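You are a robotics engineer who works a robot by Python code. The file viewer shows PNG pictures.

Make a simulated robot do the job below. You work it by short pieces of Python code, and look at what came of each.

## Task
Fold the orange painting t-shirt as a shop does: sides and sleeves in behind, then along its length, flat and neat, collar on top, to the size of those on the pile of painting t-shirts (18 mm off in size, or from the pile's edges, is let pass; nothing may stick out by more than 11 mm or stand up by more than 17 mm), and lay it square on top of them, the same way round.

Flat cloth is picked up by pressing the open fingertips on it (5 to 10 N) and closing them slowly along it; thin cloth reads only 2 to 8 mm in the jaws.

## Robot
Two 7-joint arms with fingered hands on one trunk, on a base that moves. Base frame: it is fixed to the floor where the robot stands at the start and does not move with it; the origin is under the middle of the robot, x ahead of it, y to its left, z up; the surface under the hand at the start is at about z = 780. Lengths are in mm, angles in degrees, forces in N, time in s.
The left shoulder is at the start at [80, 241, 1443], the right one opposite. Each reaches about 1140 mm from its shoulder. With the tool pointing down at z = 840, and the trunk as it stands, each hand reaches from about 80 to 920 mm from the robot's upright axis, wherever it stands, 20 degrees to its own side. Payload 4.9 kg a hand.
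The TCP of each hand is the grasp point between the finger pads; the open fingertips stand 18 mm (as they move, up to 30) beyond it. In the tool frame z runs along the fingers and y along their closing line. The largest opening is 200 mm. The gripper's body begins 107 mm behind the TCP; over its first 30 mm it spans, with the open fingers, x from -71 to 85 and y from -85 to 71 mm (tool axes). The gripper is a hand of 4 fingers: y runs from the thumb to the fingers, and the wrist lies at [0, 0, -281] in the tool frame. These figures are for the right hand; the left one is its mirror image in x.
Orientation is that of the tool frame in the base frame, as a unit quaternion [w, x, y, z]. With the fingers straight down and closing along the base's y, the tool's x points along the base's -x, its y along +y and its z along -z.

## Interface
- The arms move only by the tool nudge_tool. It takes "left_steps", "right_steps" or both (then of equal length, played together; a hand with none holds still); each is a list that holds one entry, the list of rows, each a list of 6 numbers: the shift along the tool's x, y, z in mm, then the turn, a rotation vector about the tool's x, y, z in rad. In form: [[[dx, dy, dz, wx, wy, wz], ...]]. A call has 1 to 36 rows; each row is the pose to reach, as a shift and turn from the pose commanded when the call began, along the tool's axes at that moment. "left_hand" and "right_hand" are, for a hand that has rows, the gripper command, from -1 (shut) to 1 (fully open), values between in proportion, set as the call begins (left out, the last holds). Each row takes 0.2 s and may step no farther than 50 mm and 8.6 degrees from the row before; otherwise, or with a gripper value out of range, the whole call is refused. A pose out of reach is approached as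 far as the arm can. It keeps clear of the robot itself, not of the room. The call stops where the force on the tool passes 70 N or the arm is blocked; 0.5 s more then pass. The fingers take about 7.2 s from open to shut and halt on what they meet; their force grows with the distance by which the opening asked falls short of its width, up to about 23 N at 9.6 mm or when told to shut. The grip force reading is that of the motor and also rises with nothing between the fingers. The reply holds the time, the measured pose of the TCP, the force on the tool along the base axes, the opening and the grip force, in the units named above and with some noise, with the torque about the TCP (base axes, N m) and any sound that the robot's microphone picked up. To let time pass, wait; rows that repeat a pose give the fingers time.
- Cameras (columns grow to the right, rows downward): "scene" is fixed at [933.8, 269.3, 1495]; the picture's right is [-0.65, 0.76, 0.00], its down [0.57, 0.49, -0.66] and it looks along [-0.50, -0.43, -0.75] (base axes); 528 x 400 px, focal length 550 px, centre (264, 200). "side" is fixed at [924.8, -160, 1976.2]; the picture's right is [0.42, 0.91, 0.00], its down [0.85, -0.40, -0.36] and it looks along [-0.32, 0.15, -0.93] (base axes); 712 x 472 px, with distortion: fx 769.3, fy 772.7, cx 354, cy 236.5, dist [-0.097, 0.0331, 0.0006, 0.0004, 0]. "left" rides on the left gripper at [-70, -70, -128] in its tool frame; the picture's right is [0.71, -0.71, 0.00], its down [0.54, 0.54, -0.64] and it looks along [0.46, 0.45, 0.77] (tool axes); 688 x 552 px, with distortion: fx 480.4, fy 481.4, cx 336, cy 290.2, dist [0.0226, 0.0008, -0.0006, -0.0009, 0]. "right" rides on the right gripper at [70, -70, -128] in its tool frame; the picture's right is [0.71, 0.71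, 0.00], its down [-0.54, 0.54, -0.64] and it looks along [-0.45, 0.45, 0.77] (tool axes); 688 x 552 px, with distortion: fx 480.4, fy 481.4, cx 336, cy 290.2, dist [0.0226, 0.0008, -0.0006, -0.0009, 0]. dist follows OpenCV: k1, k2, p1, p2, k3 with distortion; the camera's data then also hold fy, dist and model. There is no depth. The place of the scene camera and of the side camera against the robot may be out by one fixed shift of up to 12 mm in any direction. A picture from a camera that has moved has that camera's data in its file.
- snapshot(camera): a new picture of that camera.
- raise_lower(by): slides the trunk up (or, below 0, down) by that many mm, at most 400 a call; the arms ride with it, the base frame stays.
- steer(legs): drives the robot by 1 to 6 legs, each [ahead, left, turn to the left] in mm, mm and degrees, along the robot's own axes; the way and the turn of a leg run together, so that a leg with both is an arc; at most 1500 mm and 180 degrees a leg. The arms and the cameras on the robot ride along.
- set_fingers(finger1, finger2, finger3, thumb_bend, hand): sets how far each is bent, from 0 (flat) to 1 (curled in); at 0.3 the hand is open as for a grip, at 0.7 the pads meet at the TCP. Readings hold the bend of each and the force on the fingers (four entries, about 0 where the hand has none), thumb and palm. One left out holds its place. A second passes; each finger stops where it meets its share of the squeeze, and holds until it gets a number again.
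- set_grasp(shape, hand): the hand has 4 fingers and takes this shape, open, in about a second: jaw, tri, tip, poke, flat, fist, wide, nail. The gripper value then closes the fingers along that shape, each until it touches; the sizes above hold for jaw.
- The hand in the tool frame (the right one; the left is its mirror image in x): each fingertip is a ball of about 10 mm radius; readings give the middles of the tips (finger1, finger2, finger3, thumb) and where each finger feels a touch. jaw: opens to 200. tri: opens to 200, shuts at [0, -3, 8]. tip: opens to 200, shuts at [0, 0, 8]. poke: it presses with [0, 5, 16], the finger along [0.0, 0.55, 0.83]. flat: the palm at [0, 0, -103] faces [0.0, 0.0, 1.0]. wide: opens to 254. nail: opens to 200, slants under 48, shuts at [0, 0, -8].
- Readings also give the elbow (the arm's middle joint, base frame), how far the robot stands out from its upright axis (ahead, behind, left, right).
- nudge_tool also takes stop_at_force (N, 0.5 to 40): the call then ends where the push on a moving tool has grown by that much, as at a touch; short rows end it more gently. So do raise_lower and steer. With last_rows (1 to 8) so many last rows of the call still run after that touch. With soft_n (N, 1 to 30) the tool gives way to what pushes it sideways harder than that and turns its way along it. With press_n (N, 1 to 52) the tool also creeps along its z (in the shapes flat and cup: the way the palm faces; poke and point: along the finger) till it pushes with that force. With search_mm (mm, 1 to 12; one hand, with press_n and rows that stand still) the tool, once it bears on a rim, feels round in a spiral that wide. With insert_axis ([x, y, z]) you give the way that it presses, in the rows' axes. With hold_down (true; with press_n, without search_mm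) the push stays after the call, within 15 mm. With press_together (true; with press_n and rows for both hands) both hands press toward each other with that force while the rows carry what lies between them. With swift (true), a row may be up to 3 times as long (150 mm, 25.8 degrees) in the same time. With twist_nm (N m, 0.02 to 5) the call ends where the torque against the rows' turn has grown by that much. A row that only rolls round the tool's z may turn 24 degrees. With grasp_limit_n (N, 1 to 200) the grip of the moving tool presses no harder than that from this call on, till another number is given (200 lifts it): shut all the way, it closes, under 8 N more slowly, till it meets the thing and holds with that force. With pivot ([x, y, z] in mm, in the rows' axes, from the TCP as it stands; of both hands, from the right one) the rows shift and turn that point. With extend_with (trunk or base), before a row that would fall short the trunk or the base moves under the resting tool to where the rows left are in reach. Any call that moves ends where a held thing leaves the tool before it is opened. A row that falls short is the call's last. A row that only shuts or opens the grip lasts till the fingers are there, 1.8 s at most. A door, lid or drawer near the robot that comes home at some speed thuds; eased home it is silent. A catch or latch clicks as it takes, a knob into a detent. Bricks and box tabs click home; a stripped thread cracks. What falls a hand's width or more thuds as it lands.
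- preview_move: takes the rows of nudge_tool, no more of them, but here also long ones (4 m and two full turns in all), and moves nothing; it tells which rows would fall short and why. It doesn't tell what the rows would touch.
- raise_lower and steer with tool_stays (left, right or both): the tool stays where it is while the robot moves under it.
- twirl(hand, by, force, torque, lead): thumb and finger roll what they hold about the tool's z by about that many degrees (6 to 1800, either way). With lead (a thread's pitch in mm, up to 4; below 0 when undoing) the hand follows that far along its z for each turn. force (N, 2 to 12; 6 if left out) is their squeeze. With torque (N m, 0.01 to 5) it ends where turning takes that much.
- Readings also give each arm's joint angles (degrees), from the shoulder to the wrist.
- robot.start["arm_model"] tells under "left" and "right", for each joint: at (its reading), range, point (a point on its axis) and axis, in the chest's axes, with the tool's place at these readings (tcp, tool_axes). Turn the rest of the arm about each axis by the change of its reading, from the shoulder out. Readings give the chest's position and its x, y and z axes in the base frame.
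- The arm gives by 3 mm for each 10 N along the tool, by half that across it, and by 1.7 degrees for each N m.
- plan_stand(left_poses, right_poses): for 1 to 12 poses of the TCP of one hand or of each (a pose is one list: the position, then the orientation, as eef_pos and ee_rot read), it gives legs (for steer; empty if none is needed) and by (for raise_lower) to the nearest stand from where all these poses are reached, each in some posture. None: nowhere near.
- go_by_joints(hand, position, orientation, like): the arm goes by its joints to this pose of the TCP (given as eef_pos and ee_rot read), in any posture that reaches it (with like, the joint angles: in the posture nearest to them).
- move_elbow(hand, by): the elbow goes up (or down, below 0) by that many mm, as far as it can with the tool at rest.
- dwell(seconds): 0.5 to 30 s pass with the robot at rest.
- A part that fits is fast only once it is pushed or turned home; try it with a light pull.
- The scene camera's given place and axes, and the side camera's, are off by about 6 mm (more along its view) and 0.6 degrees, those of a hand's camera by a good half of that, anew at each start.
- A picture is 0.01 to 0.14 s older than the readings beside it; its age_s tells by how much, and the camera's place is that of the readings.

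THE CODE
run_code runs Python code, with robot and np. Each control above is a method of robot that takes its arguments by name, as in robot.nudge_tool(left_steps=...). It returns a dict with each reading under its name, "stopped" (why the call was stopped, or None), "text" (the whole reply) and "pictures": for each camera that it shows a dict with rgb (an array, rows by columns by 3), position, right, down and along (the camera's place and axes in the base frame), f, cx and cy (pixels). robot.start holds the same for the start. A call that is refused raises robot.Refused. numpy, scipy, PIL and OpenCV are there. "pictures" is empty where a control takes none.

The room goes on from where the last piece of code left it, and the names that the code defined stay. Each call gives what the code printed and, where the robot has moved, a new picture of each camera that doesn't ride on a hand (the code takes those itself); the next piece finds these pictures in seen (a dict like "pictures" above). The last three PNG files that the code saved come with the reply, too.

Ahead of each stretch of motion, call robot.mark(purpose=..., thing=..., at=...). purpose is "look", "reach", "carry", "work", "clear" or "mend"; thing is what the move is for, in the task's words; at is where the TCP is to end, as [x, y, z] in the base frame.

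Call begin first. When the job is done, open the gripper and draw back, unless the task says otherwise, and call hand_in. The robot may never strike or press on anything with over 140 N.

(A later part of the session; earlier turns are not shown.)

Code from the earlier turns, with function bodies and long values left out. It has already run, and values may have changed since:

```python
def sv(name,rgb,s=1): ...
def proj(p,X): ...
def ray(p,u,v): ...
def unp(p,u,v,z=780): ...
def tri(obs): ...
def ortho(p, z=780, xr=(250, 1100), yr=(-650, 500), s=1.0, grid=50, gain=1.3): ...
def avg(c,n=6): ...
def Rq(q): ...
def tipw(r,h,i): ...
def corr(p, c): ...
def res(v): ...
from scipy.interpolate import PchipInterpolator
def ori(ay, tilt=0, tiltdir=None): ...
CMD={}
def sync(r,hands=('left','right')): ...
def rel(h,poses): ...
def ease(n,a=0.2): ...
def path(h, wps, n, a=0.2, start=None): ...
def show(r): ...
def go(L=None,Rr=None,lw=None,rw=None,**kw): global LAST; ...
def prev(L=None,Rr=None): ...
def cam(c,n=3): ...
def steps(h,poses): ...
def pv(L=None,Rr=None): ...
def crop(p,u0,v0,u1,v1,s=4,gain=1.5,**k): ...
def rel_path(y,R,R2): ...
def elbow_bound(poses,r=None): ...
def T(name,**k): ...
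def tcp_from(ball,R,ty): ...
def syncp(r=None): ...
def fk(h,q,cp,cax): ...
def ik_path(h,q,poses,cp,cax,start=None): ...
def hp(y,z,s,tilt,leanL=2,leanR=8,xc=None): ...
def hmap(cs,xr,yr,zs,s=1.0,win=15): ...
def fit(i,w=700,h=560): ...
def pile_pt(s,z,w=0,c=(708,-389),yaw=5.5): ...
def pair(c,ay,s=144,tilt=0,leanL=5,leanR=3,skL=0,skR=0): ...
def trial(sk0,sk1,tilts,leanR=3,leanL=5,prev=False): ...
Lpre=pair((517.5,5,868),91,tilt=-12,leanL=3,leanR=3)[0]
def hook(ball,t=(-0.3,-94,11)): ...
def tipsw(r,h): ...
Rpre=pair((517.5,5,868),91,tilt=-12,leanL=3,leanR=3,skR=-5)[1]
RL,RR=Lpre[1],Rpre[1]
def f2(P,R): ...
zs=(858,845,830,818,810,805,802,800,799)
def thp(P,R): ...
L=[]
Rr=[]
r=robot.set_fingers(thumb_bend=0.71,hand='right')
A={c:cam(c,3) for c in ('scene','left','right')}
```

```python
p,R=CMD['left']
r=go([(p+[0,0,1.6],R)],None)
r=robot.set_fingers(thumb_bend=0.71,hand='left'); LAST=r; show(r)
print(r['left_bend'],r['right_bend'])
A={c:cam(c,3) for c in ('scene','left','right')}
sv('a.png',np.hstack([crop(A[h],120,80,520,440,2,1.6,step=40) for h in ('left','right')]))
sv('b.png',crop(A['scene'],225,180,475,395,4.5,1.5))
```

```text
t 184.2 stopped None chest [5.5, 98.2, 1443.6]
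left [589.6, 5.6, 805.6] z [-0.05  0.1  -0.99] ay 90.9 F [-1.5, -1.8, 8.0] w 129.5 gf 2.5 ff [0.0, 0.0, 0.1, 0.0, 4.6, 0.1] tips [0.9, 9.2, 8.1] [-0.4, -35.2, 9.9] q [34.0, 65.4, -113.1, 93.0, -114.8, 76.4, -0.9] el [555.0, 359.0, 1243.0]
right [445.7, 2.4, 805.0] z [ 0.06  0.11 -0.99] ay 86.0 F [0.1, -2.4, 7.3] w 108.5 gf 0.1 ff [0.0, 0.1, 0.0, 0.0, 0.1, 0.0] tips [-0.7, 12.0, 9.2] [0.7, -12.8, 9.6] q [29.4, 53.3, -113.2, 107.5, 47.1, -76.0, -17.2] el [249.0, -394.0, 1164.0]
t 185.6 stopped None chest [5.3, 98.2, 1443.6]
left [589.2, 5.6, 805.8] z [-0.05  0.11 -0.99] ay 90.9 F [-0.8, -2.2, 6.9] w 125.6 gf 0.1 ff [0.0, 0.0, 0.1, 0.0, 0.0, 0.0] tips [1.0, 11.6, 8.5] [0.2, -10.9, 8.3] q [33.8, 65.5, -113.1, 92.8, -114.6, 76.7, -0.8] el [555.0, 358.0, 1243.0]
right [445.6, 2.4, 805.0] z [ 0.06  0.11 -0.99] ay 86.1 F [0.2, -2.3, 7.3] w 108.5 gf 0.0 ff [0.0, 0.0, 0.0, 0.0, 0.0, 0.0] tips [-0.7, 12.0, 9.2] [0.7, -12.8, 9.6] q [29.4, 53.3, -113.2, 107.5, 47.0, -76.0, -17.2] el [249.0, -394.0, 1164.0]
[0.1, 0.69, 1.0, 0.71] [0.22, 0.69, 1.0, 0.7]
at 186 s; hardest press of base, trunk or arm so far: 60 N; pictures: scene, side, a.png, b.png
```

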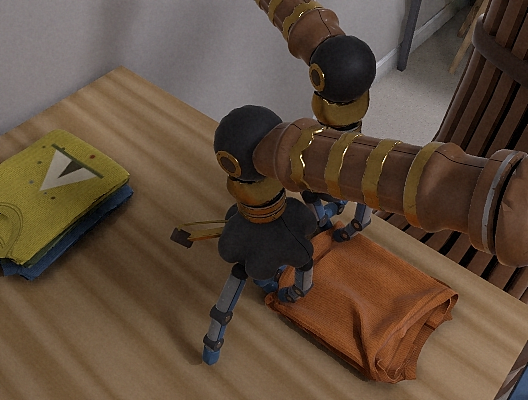

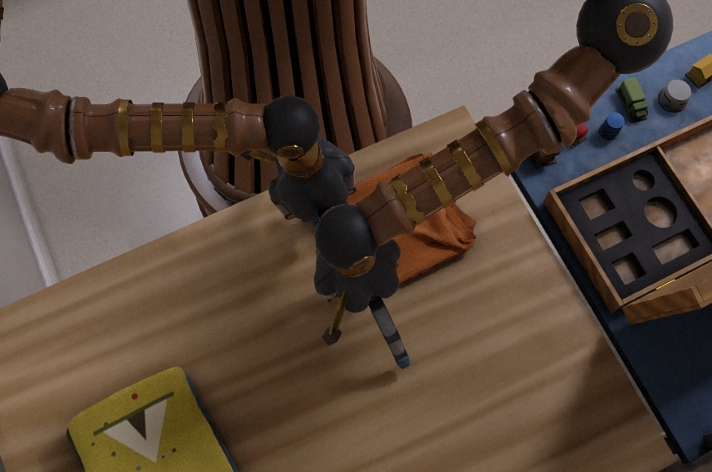

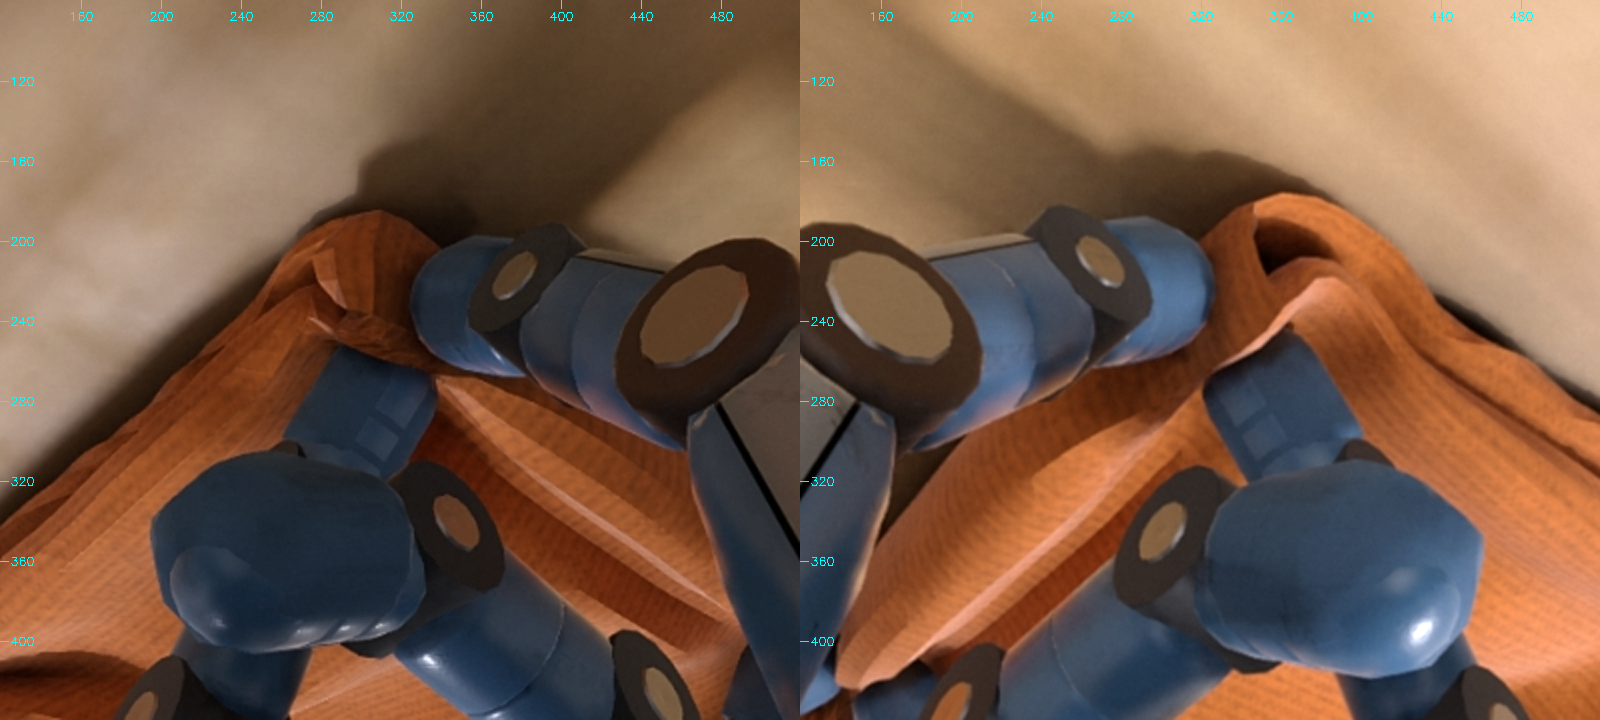

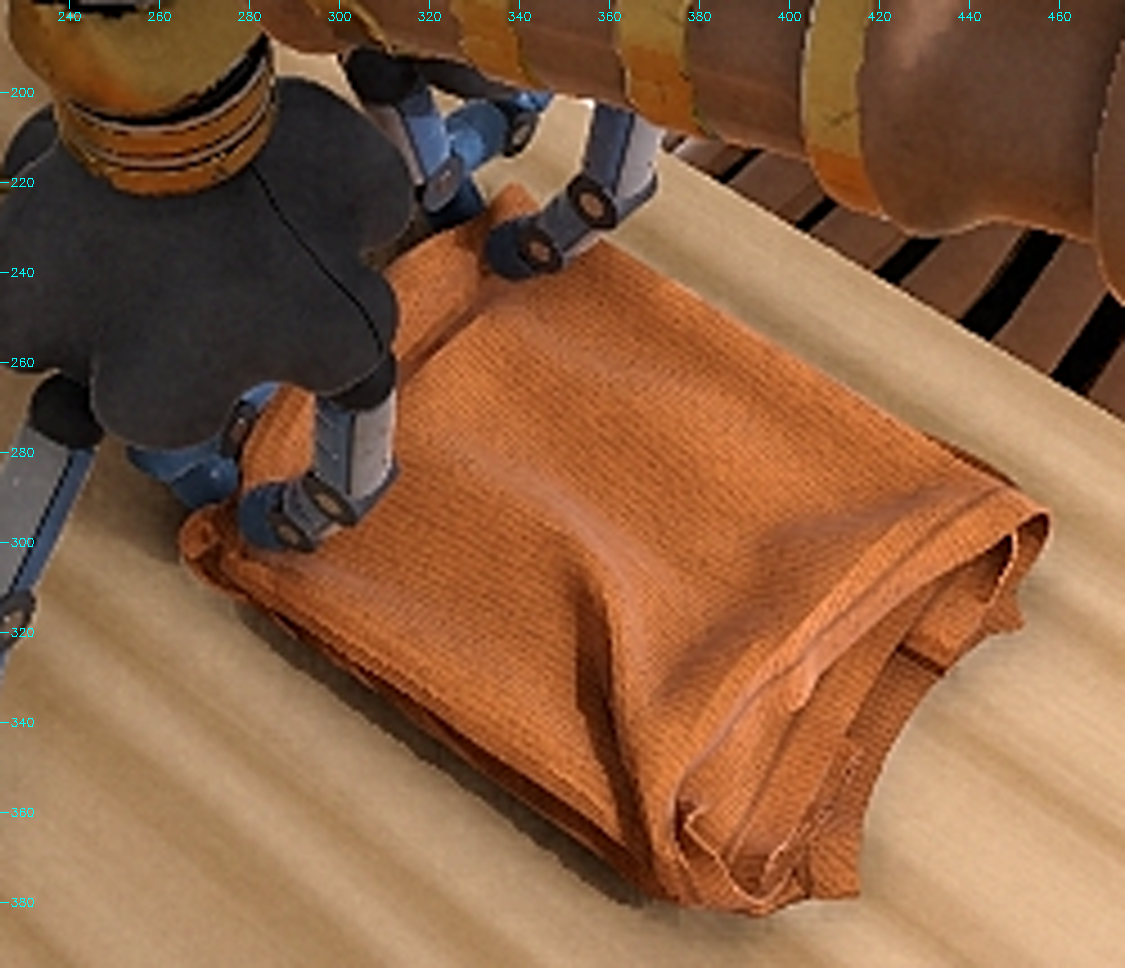

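```python
r=robot.set_fingers(finger2=0.72,thumb_bend=0.725,hand='left')
r=robot.set_fingers(finger2=0.72,thumb_bend=0.725,hand='right'); LAST=r; print(r['left_fingertips'],r['right_fingertips'])
robot.mark(purpose="carry",thing="orange painting t-shirt",at=[600,-400,865])
l,r_=pair((518,22,900),91,s=144,tilt=-8,leanL=3,leanR=3,skR=-5)
n=8
Lp=path('left',[(0.25,CMD['left'][0]+[0,0,22],CMD['left'][1]),(1,*l)],n); Rp=path('right',[(0.25,CMD['right'][0]+[0,0,22],CMD['right'][1]),(1,*r_)],n)
r=go(Lp,Rp)
A={c:cam(c,3) for c in ('scene','side','left','right')}
sv('a.png',np.hstack([crop(A[h],0,0,688,552,1.2,1.6,step=40) for h in ('left','right')]))
sv('b.png',crop(A['scene'],225,150,475,395,4.2,1.5))
sv('c.png',crop(A['side'],270,110,500,320,4.2,1.7))
```

```text
[[-139.6, -0.5, -10.1], [1.7, 11.0, 8.3], [-26.7, -0.1, -56.2], [0.2, -10.3, 8.1]] [[122.0, -0.9, 1.3], [0.3, 11.4, 8.0], [26.2, 0.3, -56.9], [-0.1, -13.4, 8.6]]
t 190.5 stopped None chest [6.9, 98.5, 1443.8]
left [590.1, 21.2, 905.6] z [-0.06  0.14 -0.99] ay 90.8 F [-0.7, 0.3, -0.9] w 125.3 gf 0.1 ff [0.0, 0.0, 0.0, 0.0, 0.0, 0.1] tips [1.7, 11.0, 8.3] [0.2, -10.3, 8.1] q [36.6, 72.4, -108.6, 102.8, -108.7, 84.6, 2.2] el [573.0, 383.0, 1296.0]
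right [445.6, 19.3, 907.7] z [ 0.05  0.14 -0.99] ay 85.9 F [1.3, -1.3, -0.8] w 108.1 gf 0.2 ff [0.0, 0.0, 0.0, 0.0, 0.0, 0.1] tips [-0.2, 12.0, 9.0] [-0.1, -12.6, 8.8] q [28.2, 57.5, -105.6, 117.0, 53.8, -83.8, -13.1] el [271.0, -404.0, 1194.0]
at 193 s; hardest press of base, trunk or arm so far: 60 N; pictures: scene, side, a.png, b.png, c.png
```

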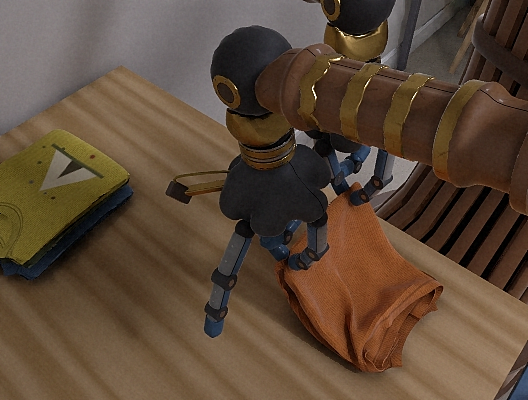

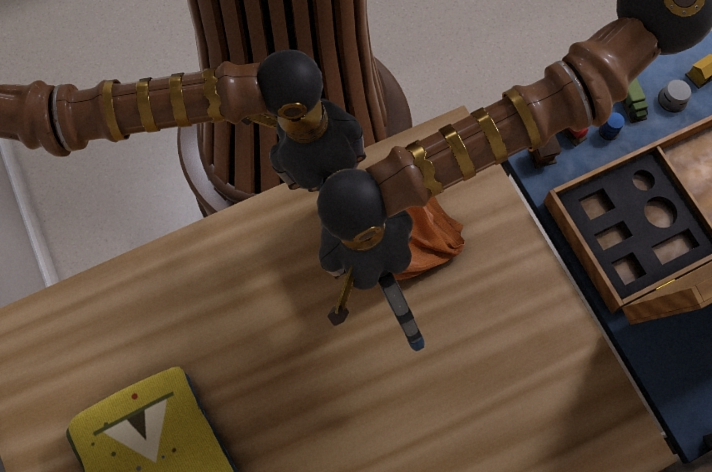

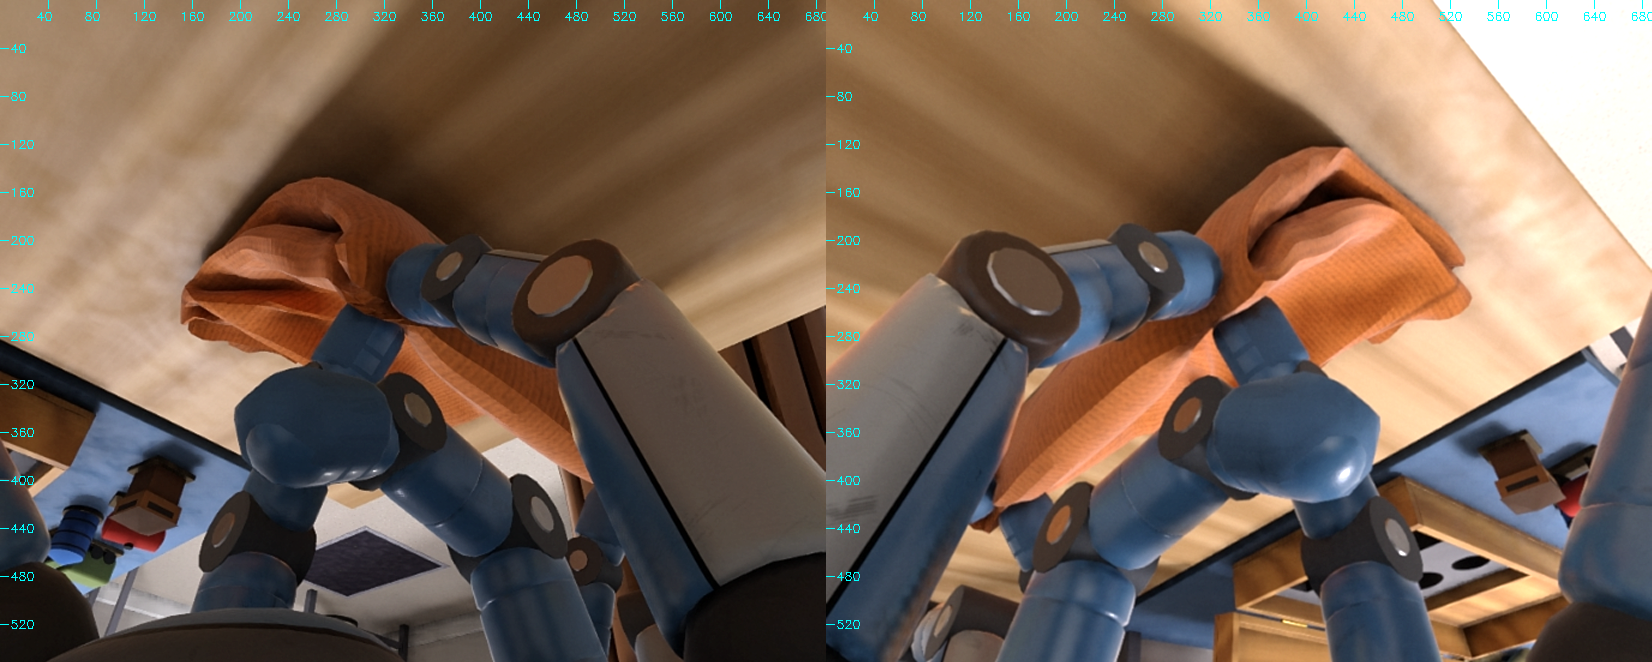

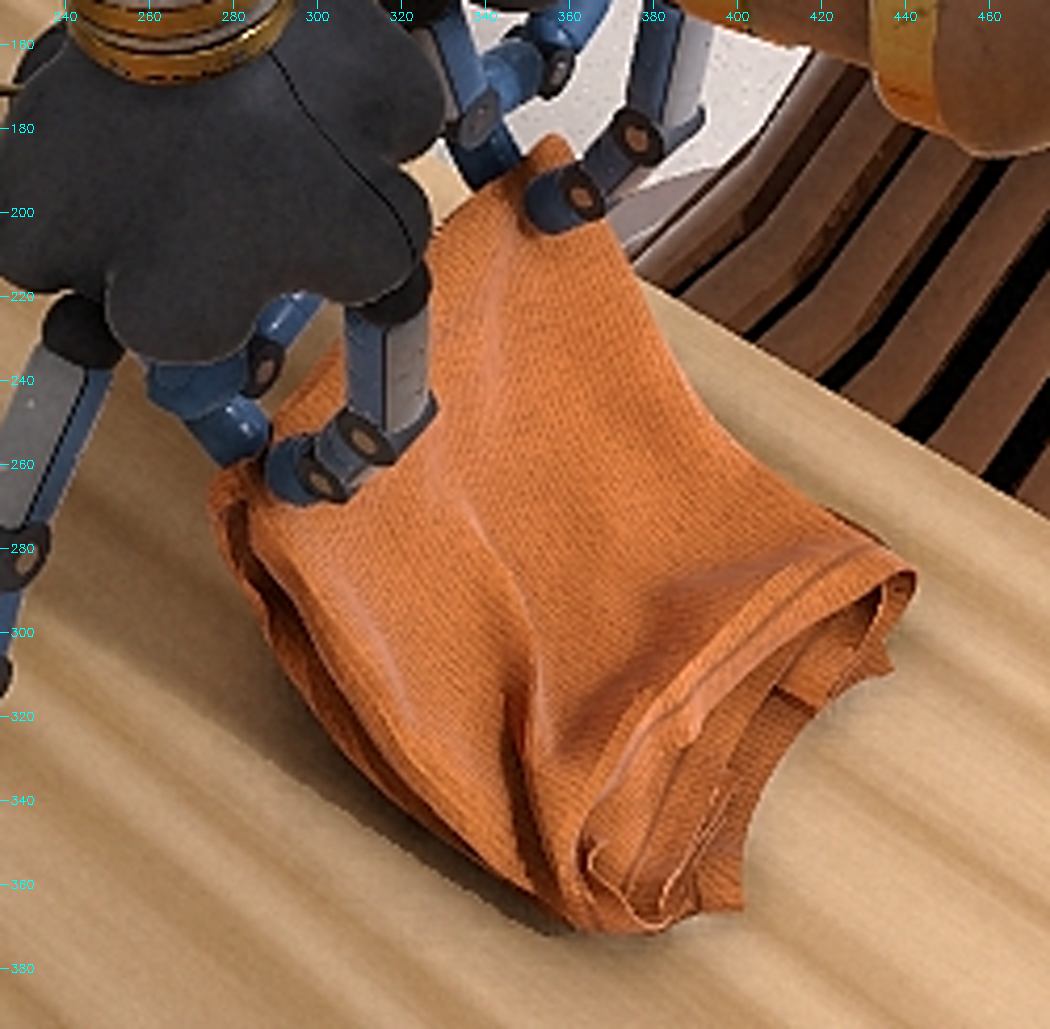

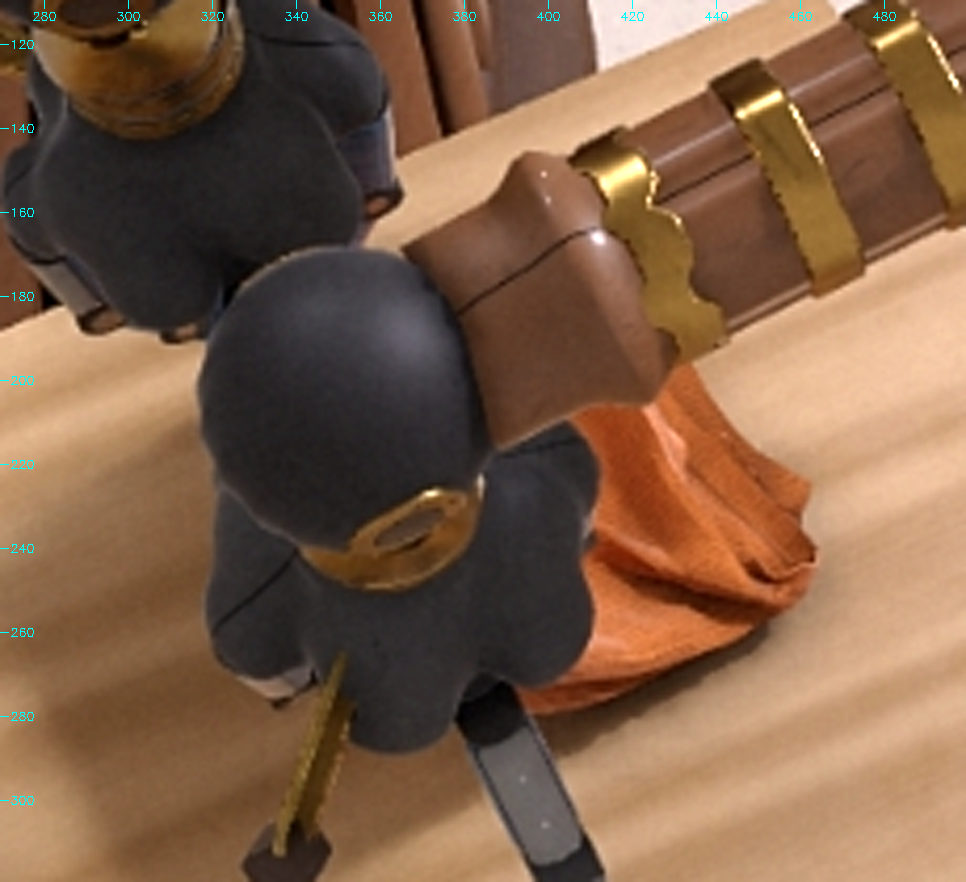

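```python
def pairpath(keys,n,a=0.25):
    # keys: [(s, c, ay, tilt, leanL, leanR, skR, spacing)], first at s=0
    K=np.array([[k[0],*k[1],*k[2:]] for k in keys],float); f=PchipInterpolator(K[:,0],K[:,1:])
    L=[];R=[]
    for s in ease(n,a):
        v=f(min(s,1)); l,r_=pair(v[:3],v[3],s=v[8],tilt=v[4],leanL=v[5],leanR=v[6],skR=v[7]); L.append(l);R.append(r_)
    return L,R
K0=(0,(518,22,900),91,-8,3,3,-5,144)
K1=(1,(535,25,1075),93,0,3,3,-5,144)
L,Rr=pairpath([K0,(0.55,(522,38,1000),91,-4,3,3,-5,144),K1],12)
print(steps('left',L),pv(L,Rr))
r=go(L,Rr)
A={c:cam(c,3) for c in ('scene','side','left','right')}
sv('a.png',np.hstack([crop(A[h],0,0,688,552,1.2,1.6,step=40) for h in ('left','right')]))
sv('b.png',crop(A['scene'],225,70,475,345,4,1.5))
sv('c.png',crop(A['side'],250,90,480,300,4.2,1.7))
```

```text
(18.7, 1.1) every row is in reach
t 199.4 stopped None chest [7.4, 99.0, 1443.3]
left [607.2, 27.6, 1080.8] z [-0.05  0.   -1.  ] ay 93.2 F [0.5, 0.7, -3.1] w 125.3 gf 0.1 ff [0.1, 0.1, 0.0, 0.0, 0.0, 0.0] tips [0.2, 12.1, 7.5] [0.2, -10.3, 8.1] q [43.9, 81.9, -94.6, 114.1, -96.5, 89.3, 3.7] el [579.0, 441.0, 1377.0]
right [462.8, 21.1, 1082.4] z [ 0.05  0.01 -1.  ] ay 87.8 F [1.2, -0.4, -1.9] w 108.1 gf 0.1 ff [0.1, 0.0, 0.0, 0.1, 0.0, 0.0] tips [-0.2, 12.0, 9.0] [-0.1, -12.6, 8.8] q [17.7, 73.0, -90.3, 122.4, 72.2, -98.2, -4.5] el [357.0, -382.1, 1312.0]
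at 200 s; hardest press of base, trunk or arm so far: 60 N; pictures: scene, side, a.png, b.png, c.png
```

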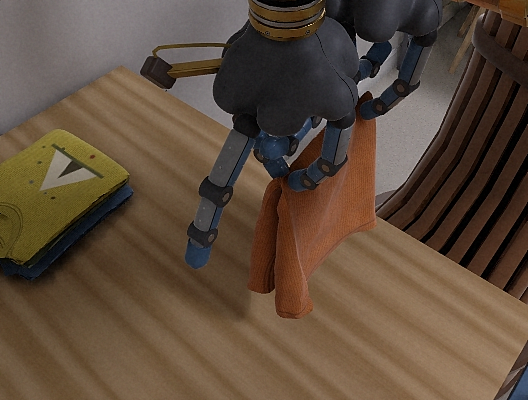

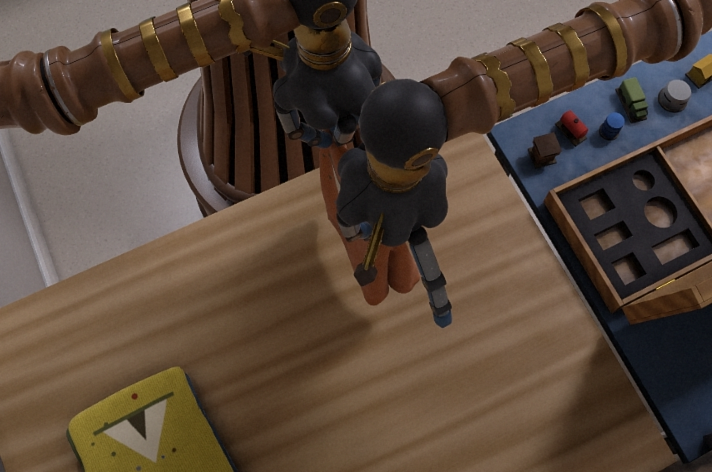

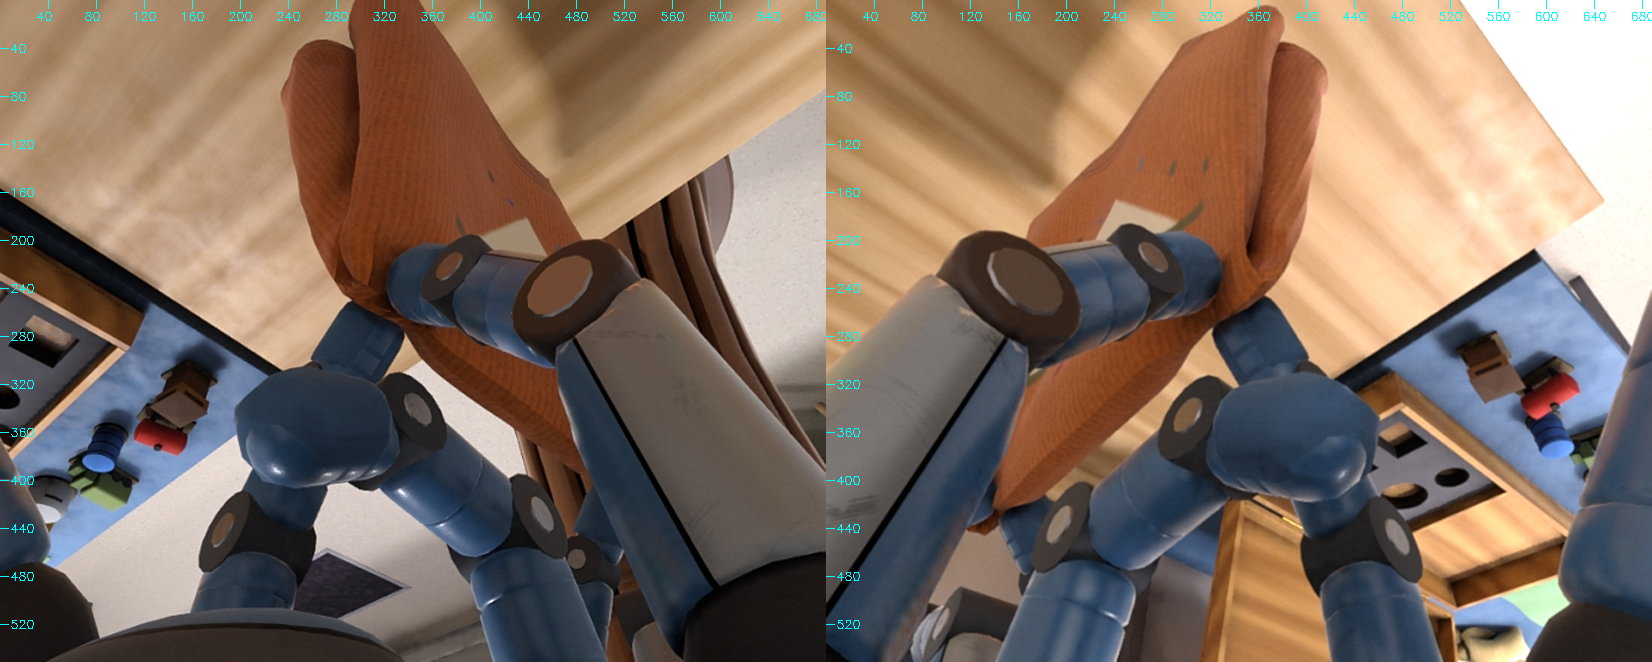

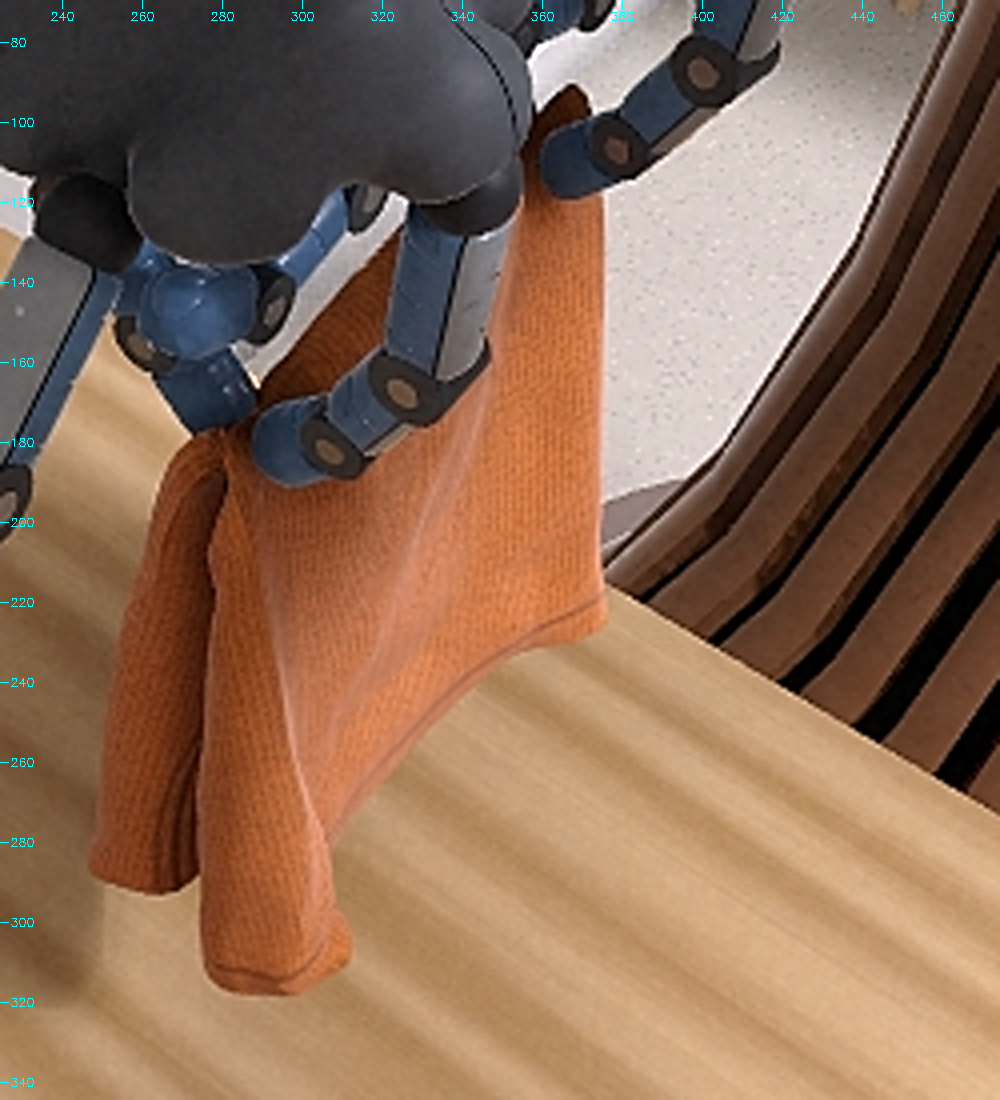

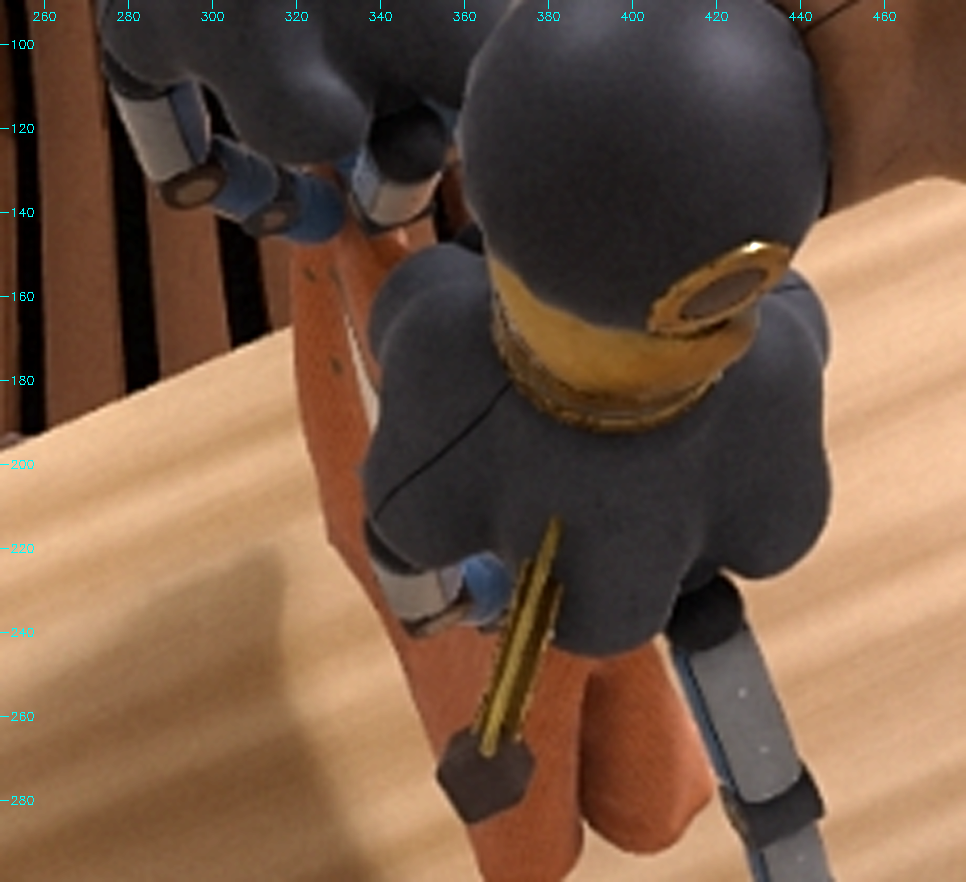

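```python
T('apex',left=(437,182),right=(241,167))
T('far hem',scene=(290,318),side=(404,292))
T('far shoulder',scene=(262,293),side=(375,305))
T('near shoulder',side=(328,218),right=(368,6))
T('near hem',scene=(375,226),right=(412,60))
sv('a.png',np.hstack([crop(A['left'],220,0,520,260,2.7,1.8,step=20),crop(A['right'],140,0,440,260,2.7,1.8,step=20)]))
sv('b.png',crop(A['side'],300,190,440,320,6,1.7))
```

```text
apex [528.9   5.8 947.5] [[1.2, -1.0], [1.1, 1.0]]
far hem [631.2  56.9 829.2] [[-3.2, 2.1], [-0.2, -3.4]]
far shoulder [631.3   5.9 837.5] [[-4.0, 2.5], [-0.3, -4.2]]
near shoulder [445.7  19.5 766.3] [[5.7, -3.3], [-10.6, -11.1]]
near hem [434.3  63.8 849.4] [[-1.3, 0.0], [2.6, 0.6]]
at 200 s; hardest press of base, trunk or arm so far: 60 N; pictures: a.png, b.png
```

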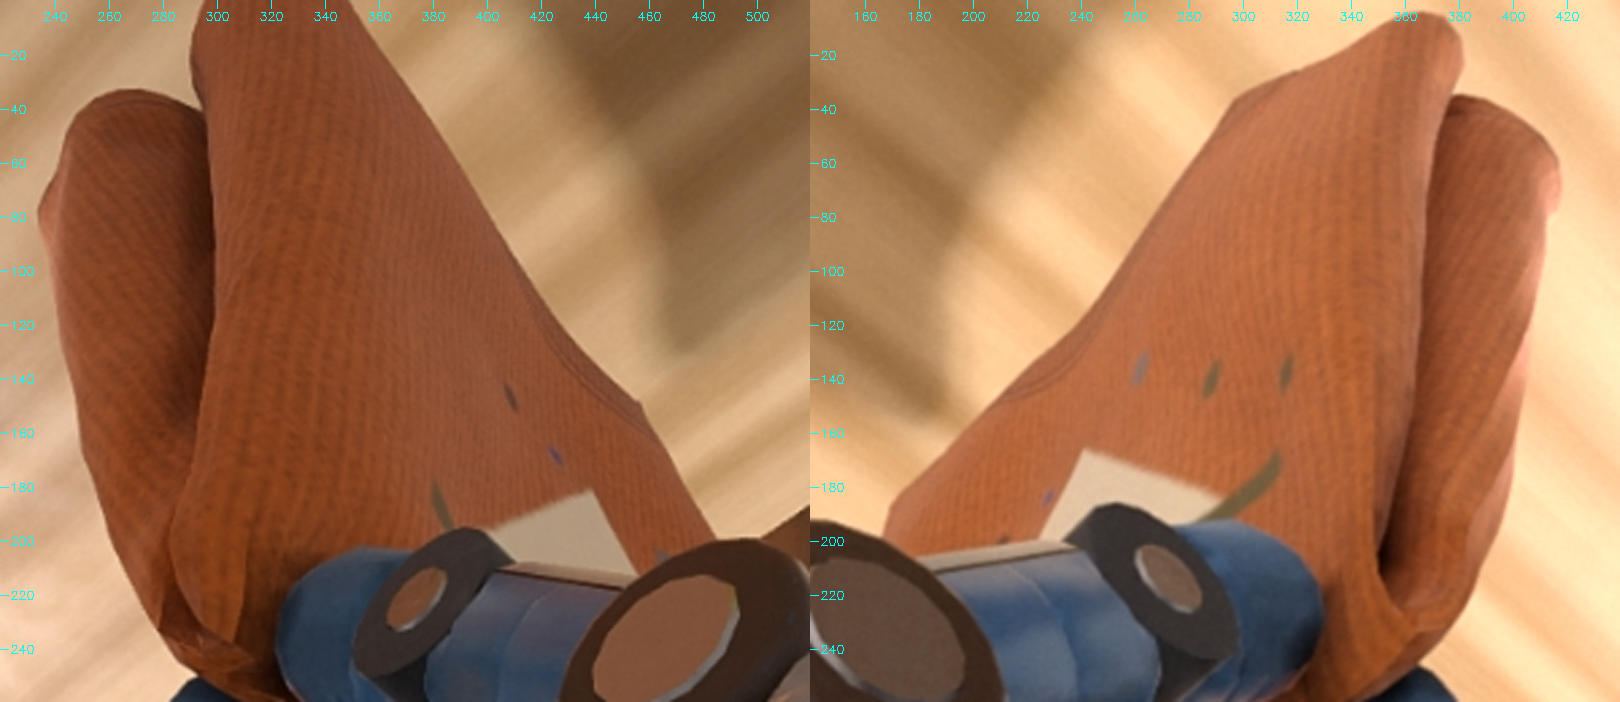

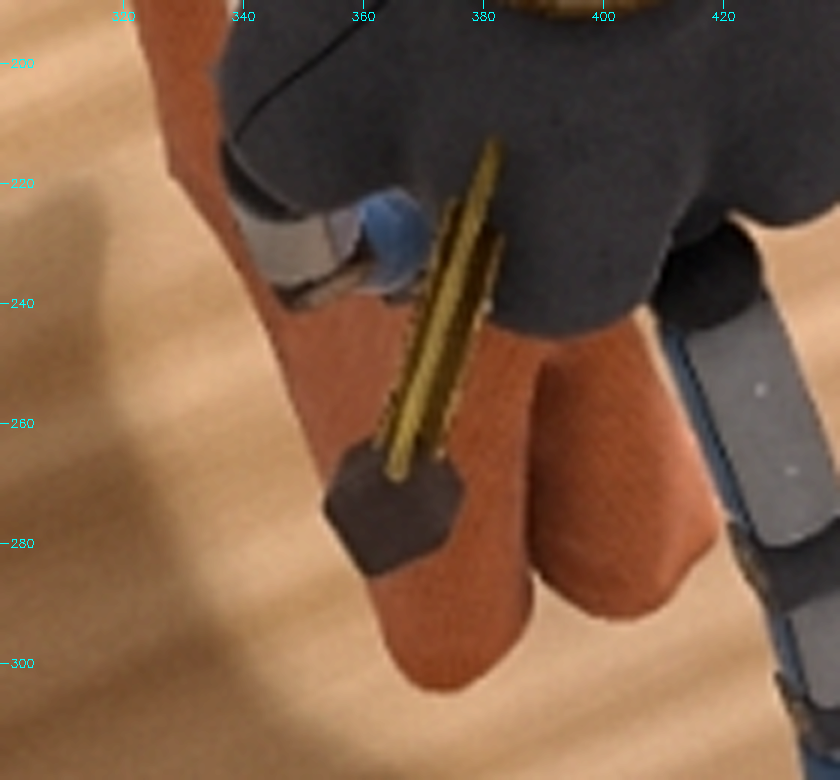

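```python
A['scene']=cam('scene',6);A['side']=cam('side',6)
sv('a.png',np.hstack([ortho(A[c],837,(560,860),(-530,-250),2.8,25,1.4) for c in ('scene','side')]))
sv('b.png',np.hstack([ortho(A[c],790,(560,860),(-530,-250),2.8,25,1.6) for c in ('scene','side')]))
```

```text
at 200 s; hardest press of base, trunk or arm so far: 60 N; pictures: a.png, b.png
```

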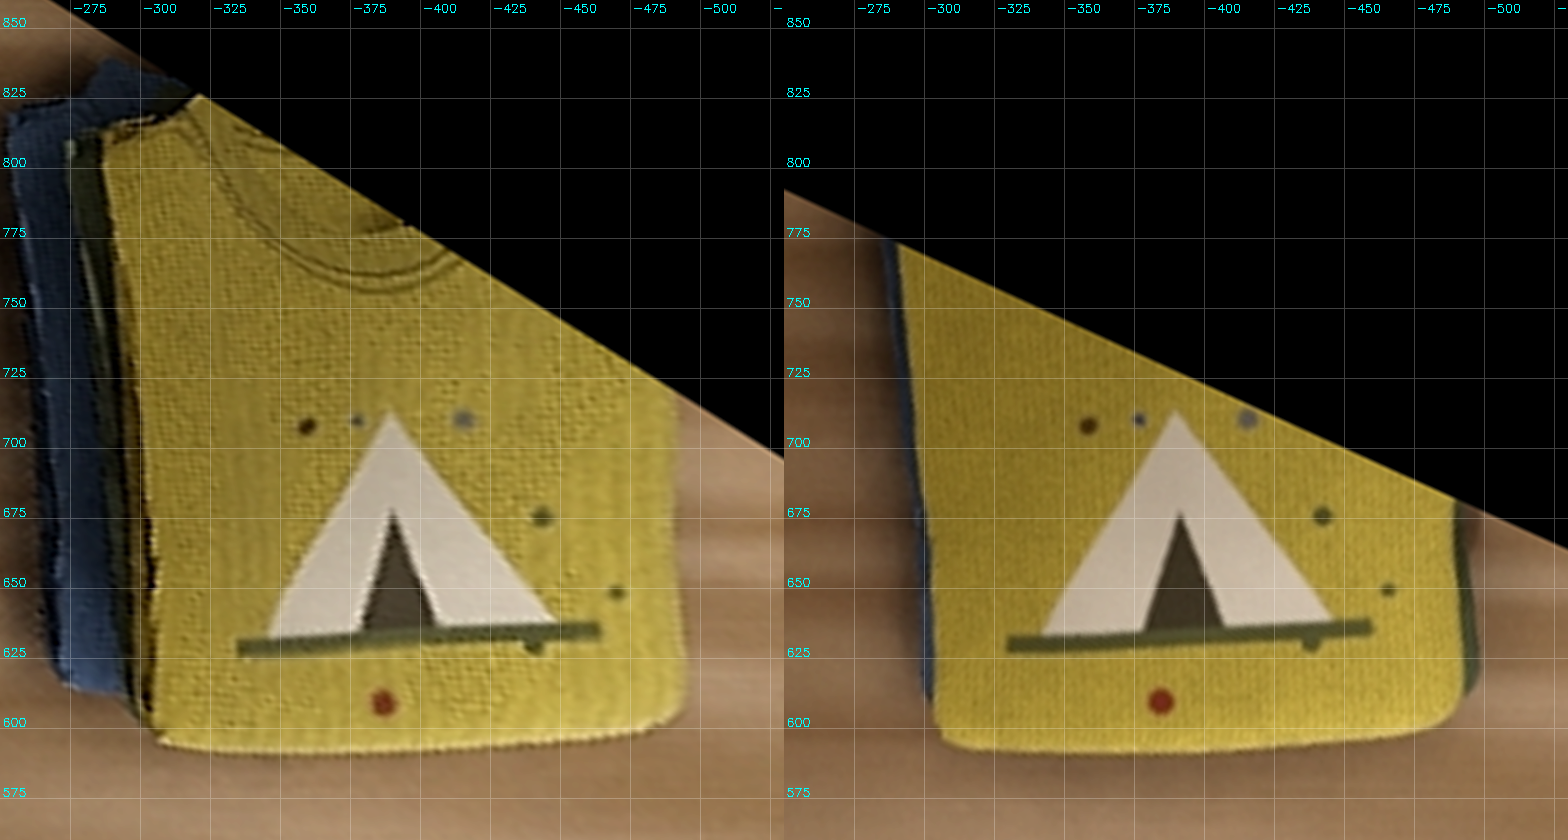

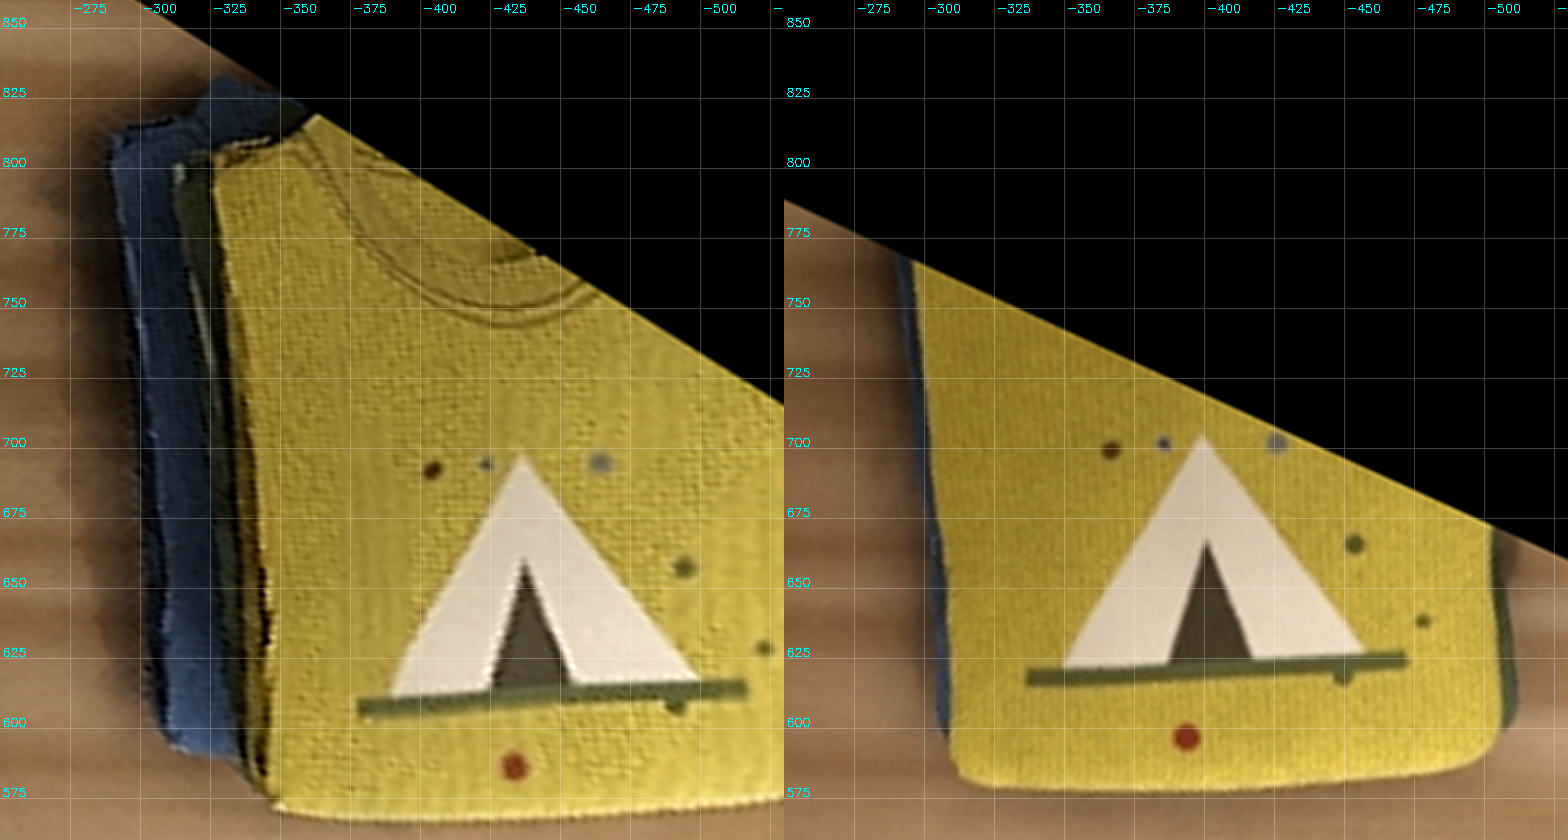

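```python
def pp(s,z,w=0): return pile_pt(s,z,w,c=(710,-392),yaw=4)
K0=(0,(535,25,1075),93,0,3,3,-5,144)
K2=(1,pp(148,1103,1),184,28,7,-1,-15,144)
L,Rr=pairpath([K0,(0.3,(640,-70,1105),120,7,4,2,-8,144),(0.65,(775,-225,1118),155,18,6,0,-12,144),K2],32,a=0.3)
print(steps('left',L),steps('right',Rr),elbow_bound(Rr))
K3=(0,)+K2[1:]
L2,R2=pairpath([K3,(0.2,pp(105,1068,1),184,32,7,-1,-15,144),(0.5,pp(5,1000,1),184,38,7,-1,-15,144),(0.8,pp(-83,915,1),184,42,7,-1,-15,144),(1,pp(-119,858,1),184,42,7,-1,-15,144)],16)
print(pv(L[1::2]+L2,Rr[1::2]+R2))
for h,sq in (('left',L[7::8]+L2[3::4]),('right',Rr[7::8]+R2[3::4])):
    for p,o in zip(sq,ik_path(h,LAST[h+'_joint angles'],sq,LAST['chest position'],LAST['chest axes'])): print(h,np.round(p[0]),o, elbow_bound([p]) if h=='right' else '')
```

```text
(19.2, 4.2) (29.4, 3.8) -478
every row is in reach
left [ 667.   -6. 1104.] (array([ 41.,  81., -90., 105., -96.,  87.,  12.]), array([ 586.,  424., 1376.]), 0) 
left [ 767.  -99. 1123.] (array([  32.,   81.,  -86.,   90., -103.,   80.,   37.]), array([ 600.,  353., 1373.]), 0) 
left [ 830. -227. 1122.] (array([  15.,   81.,  -86.,   72., -118.,   76.,   67.]), array([ 596.,  217., 1379.]), 0) 
left [ 849. -308. 1110.] (array([  -2.,   82.,  -87.,   51., -124.,   74.,   79.]), array([ 556.,   99., 1382.]), 0) 
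left [ 806. -311. 1075.] (array([   0.,   80.,  -91.,   62., -131.,   76.,   90.]), array([ 559.,  113., 1361.]), 0) 
left [ 704. -318. 1006.] (array([  -1.,   75.,  -98.,   74., -142.,   81.,  107.]), array([ 545.,  108., 1319.]), 0) 
left [ 616. -324.  920.] (array([  -7.,   68., -104.,   75., -151.,   84.,  118.]), array([ 508.,   79., 1266.]), 0) 
left [ 581. -327.  864.] (array([ -11.,   64., -105.,   71., -153.,   82.,  121.]), array([ 480.,   64., 1236.]), 0) 
right [ 531.  -54. 1104.] (array([ 22.,  78., -90., 115.,  75., -97., -31.]), array([ 346., -418., 1355.]), 0) -423
right [ 674. -211. 1123.] (array([ 28.,  85., -91.,  98.,  72., -88., -81.]), array([ 321., -458., 1406.]), 0) -460
right [ 804. -369. 1122.] (array([  32.,   85.,  -91.,   75.,   71.,  -69., -129.]), array([ 303., -476., 1402.]), 0) -478
right [ 859. -453. 1110.] (array([  30.,   82.,  -87.,   56.,   79.,  -60., -162.]), array([ 313., -463., 1381.]), 0) -467
right [ 816. -456. 1075.] (array([  39.,   78.,  -90.,   70.,   73.,  -54., -155.]), array([ 256., -506., 1351.]), 0) -511
right [ 715. -463. 1006.] (array([  56.,   71.,  -97.,   90.,   58.,  -47., -147.]), array([ 139., -549., 1290.]), 0) -563
right [ 626. -469.  920.] (array([  69.,   62., -106.,   97.,   47.,  -39., -147.]), array([  40., -542., 1225.]), 0) -579
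right [ 591. -471.  864.] (array([  73.,   59., -111.,   95.,   44.,  -34., -149.]), array([  11., -529., 1199.]), 0) -577
at 200 s; hardest press of base, trunk or arm so far: 60 N; pictures: scene, side
```

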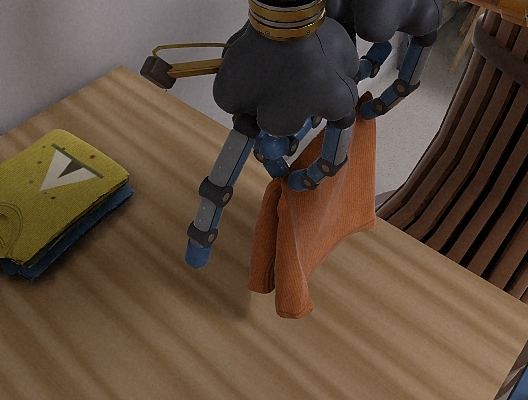

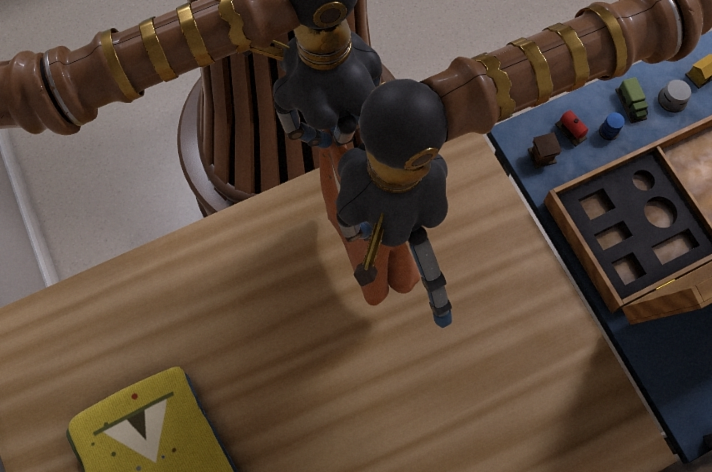

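```python
robot.mark(purpose="carry",thing="orange painting t-shirt",at=[591,-400,864])
r=go(L,Rr)
A={c:cam(c,3) for c in ('scene','side','left','right')}
sv('a.png',np.hstack([crop(A[h],0,0,688,552,1.2,1.6,step=40) for h in ('left','right')]))
sv('b.png',crop(A['scene'],0,0,250,300,3.5,1.5))
```

```text
t 207.3 stopped None chest [8.5, 94.8, 1444.0]
left [848.3, -309.9, 1106.7] z [ 0.47 -0.09 -0.88] ay -176.0 F [-0.9, 0.3, -1.2] w 125.3 gf 0.0 ff [0.0, 0.0, 0.0, 0.0, 0.0, 0.1] tips [-1.8, 12.0, 8.0] [0.2, -10.3, 8.1] q [-0.4, 82.2, -88.0, 54.2, -124.6, 75.0, 81.2] el [559.0, 106.0, 1385.0]
right [858.4, -453.5, 1109.3] z [ 0.47  0.01 -0.88] ay 167.1 F [-1.2, -2.3, 1.3] w 108.1 gf 0.1 ff [0.0, 0.0, 0.0, 0.0, 0.1, 0.0] tips [-2.2, 11.9, 9.0] [-0.2, -10.7, 8.2] q [30.9, 81.7, -87.0, 59.3, 77.3, -60.2, -159.4] el [305.0, -471.0, 1381.0]
at 208 s; hardest press of base, trunk or arm so far: 60 N; pictures: scene, side, a.png, b.png
```

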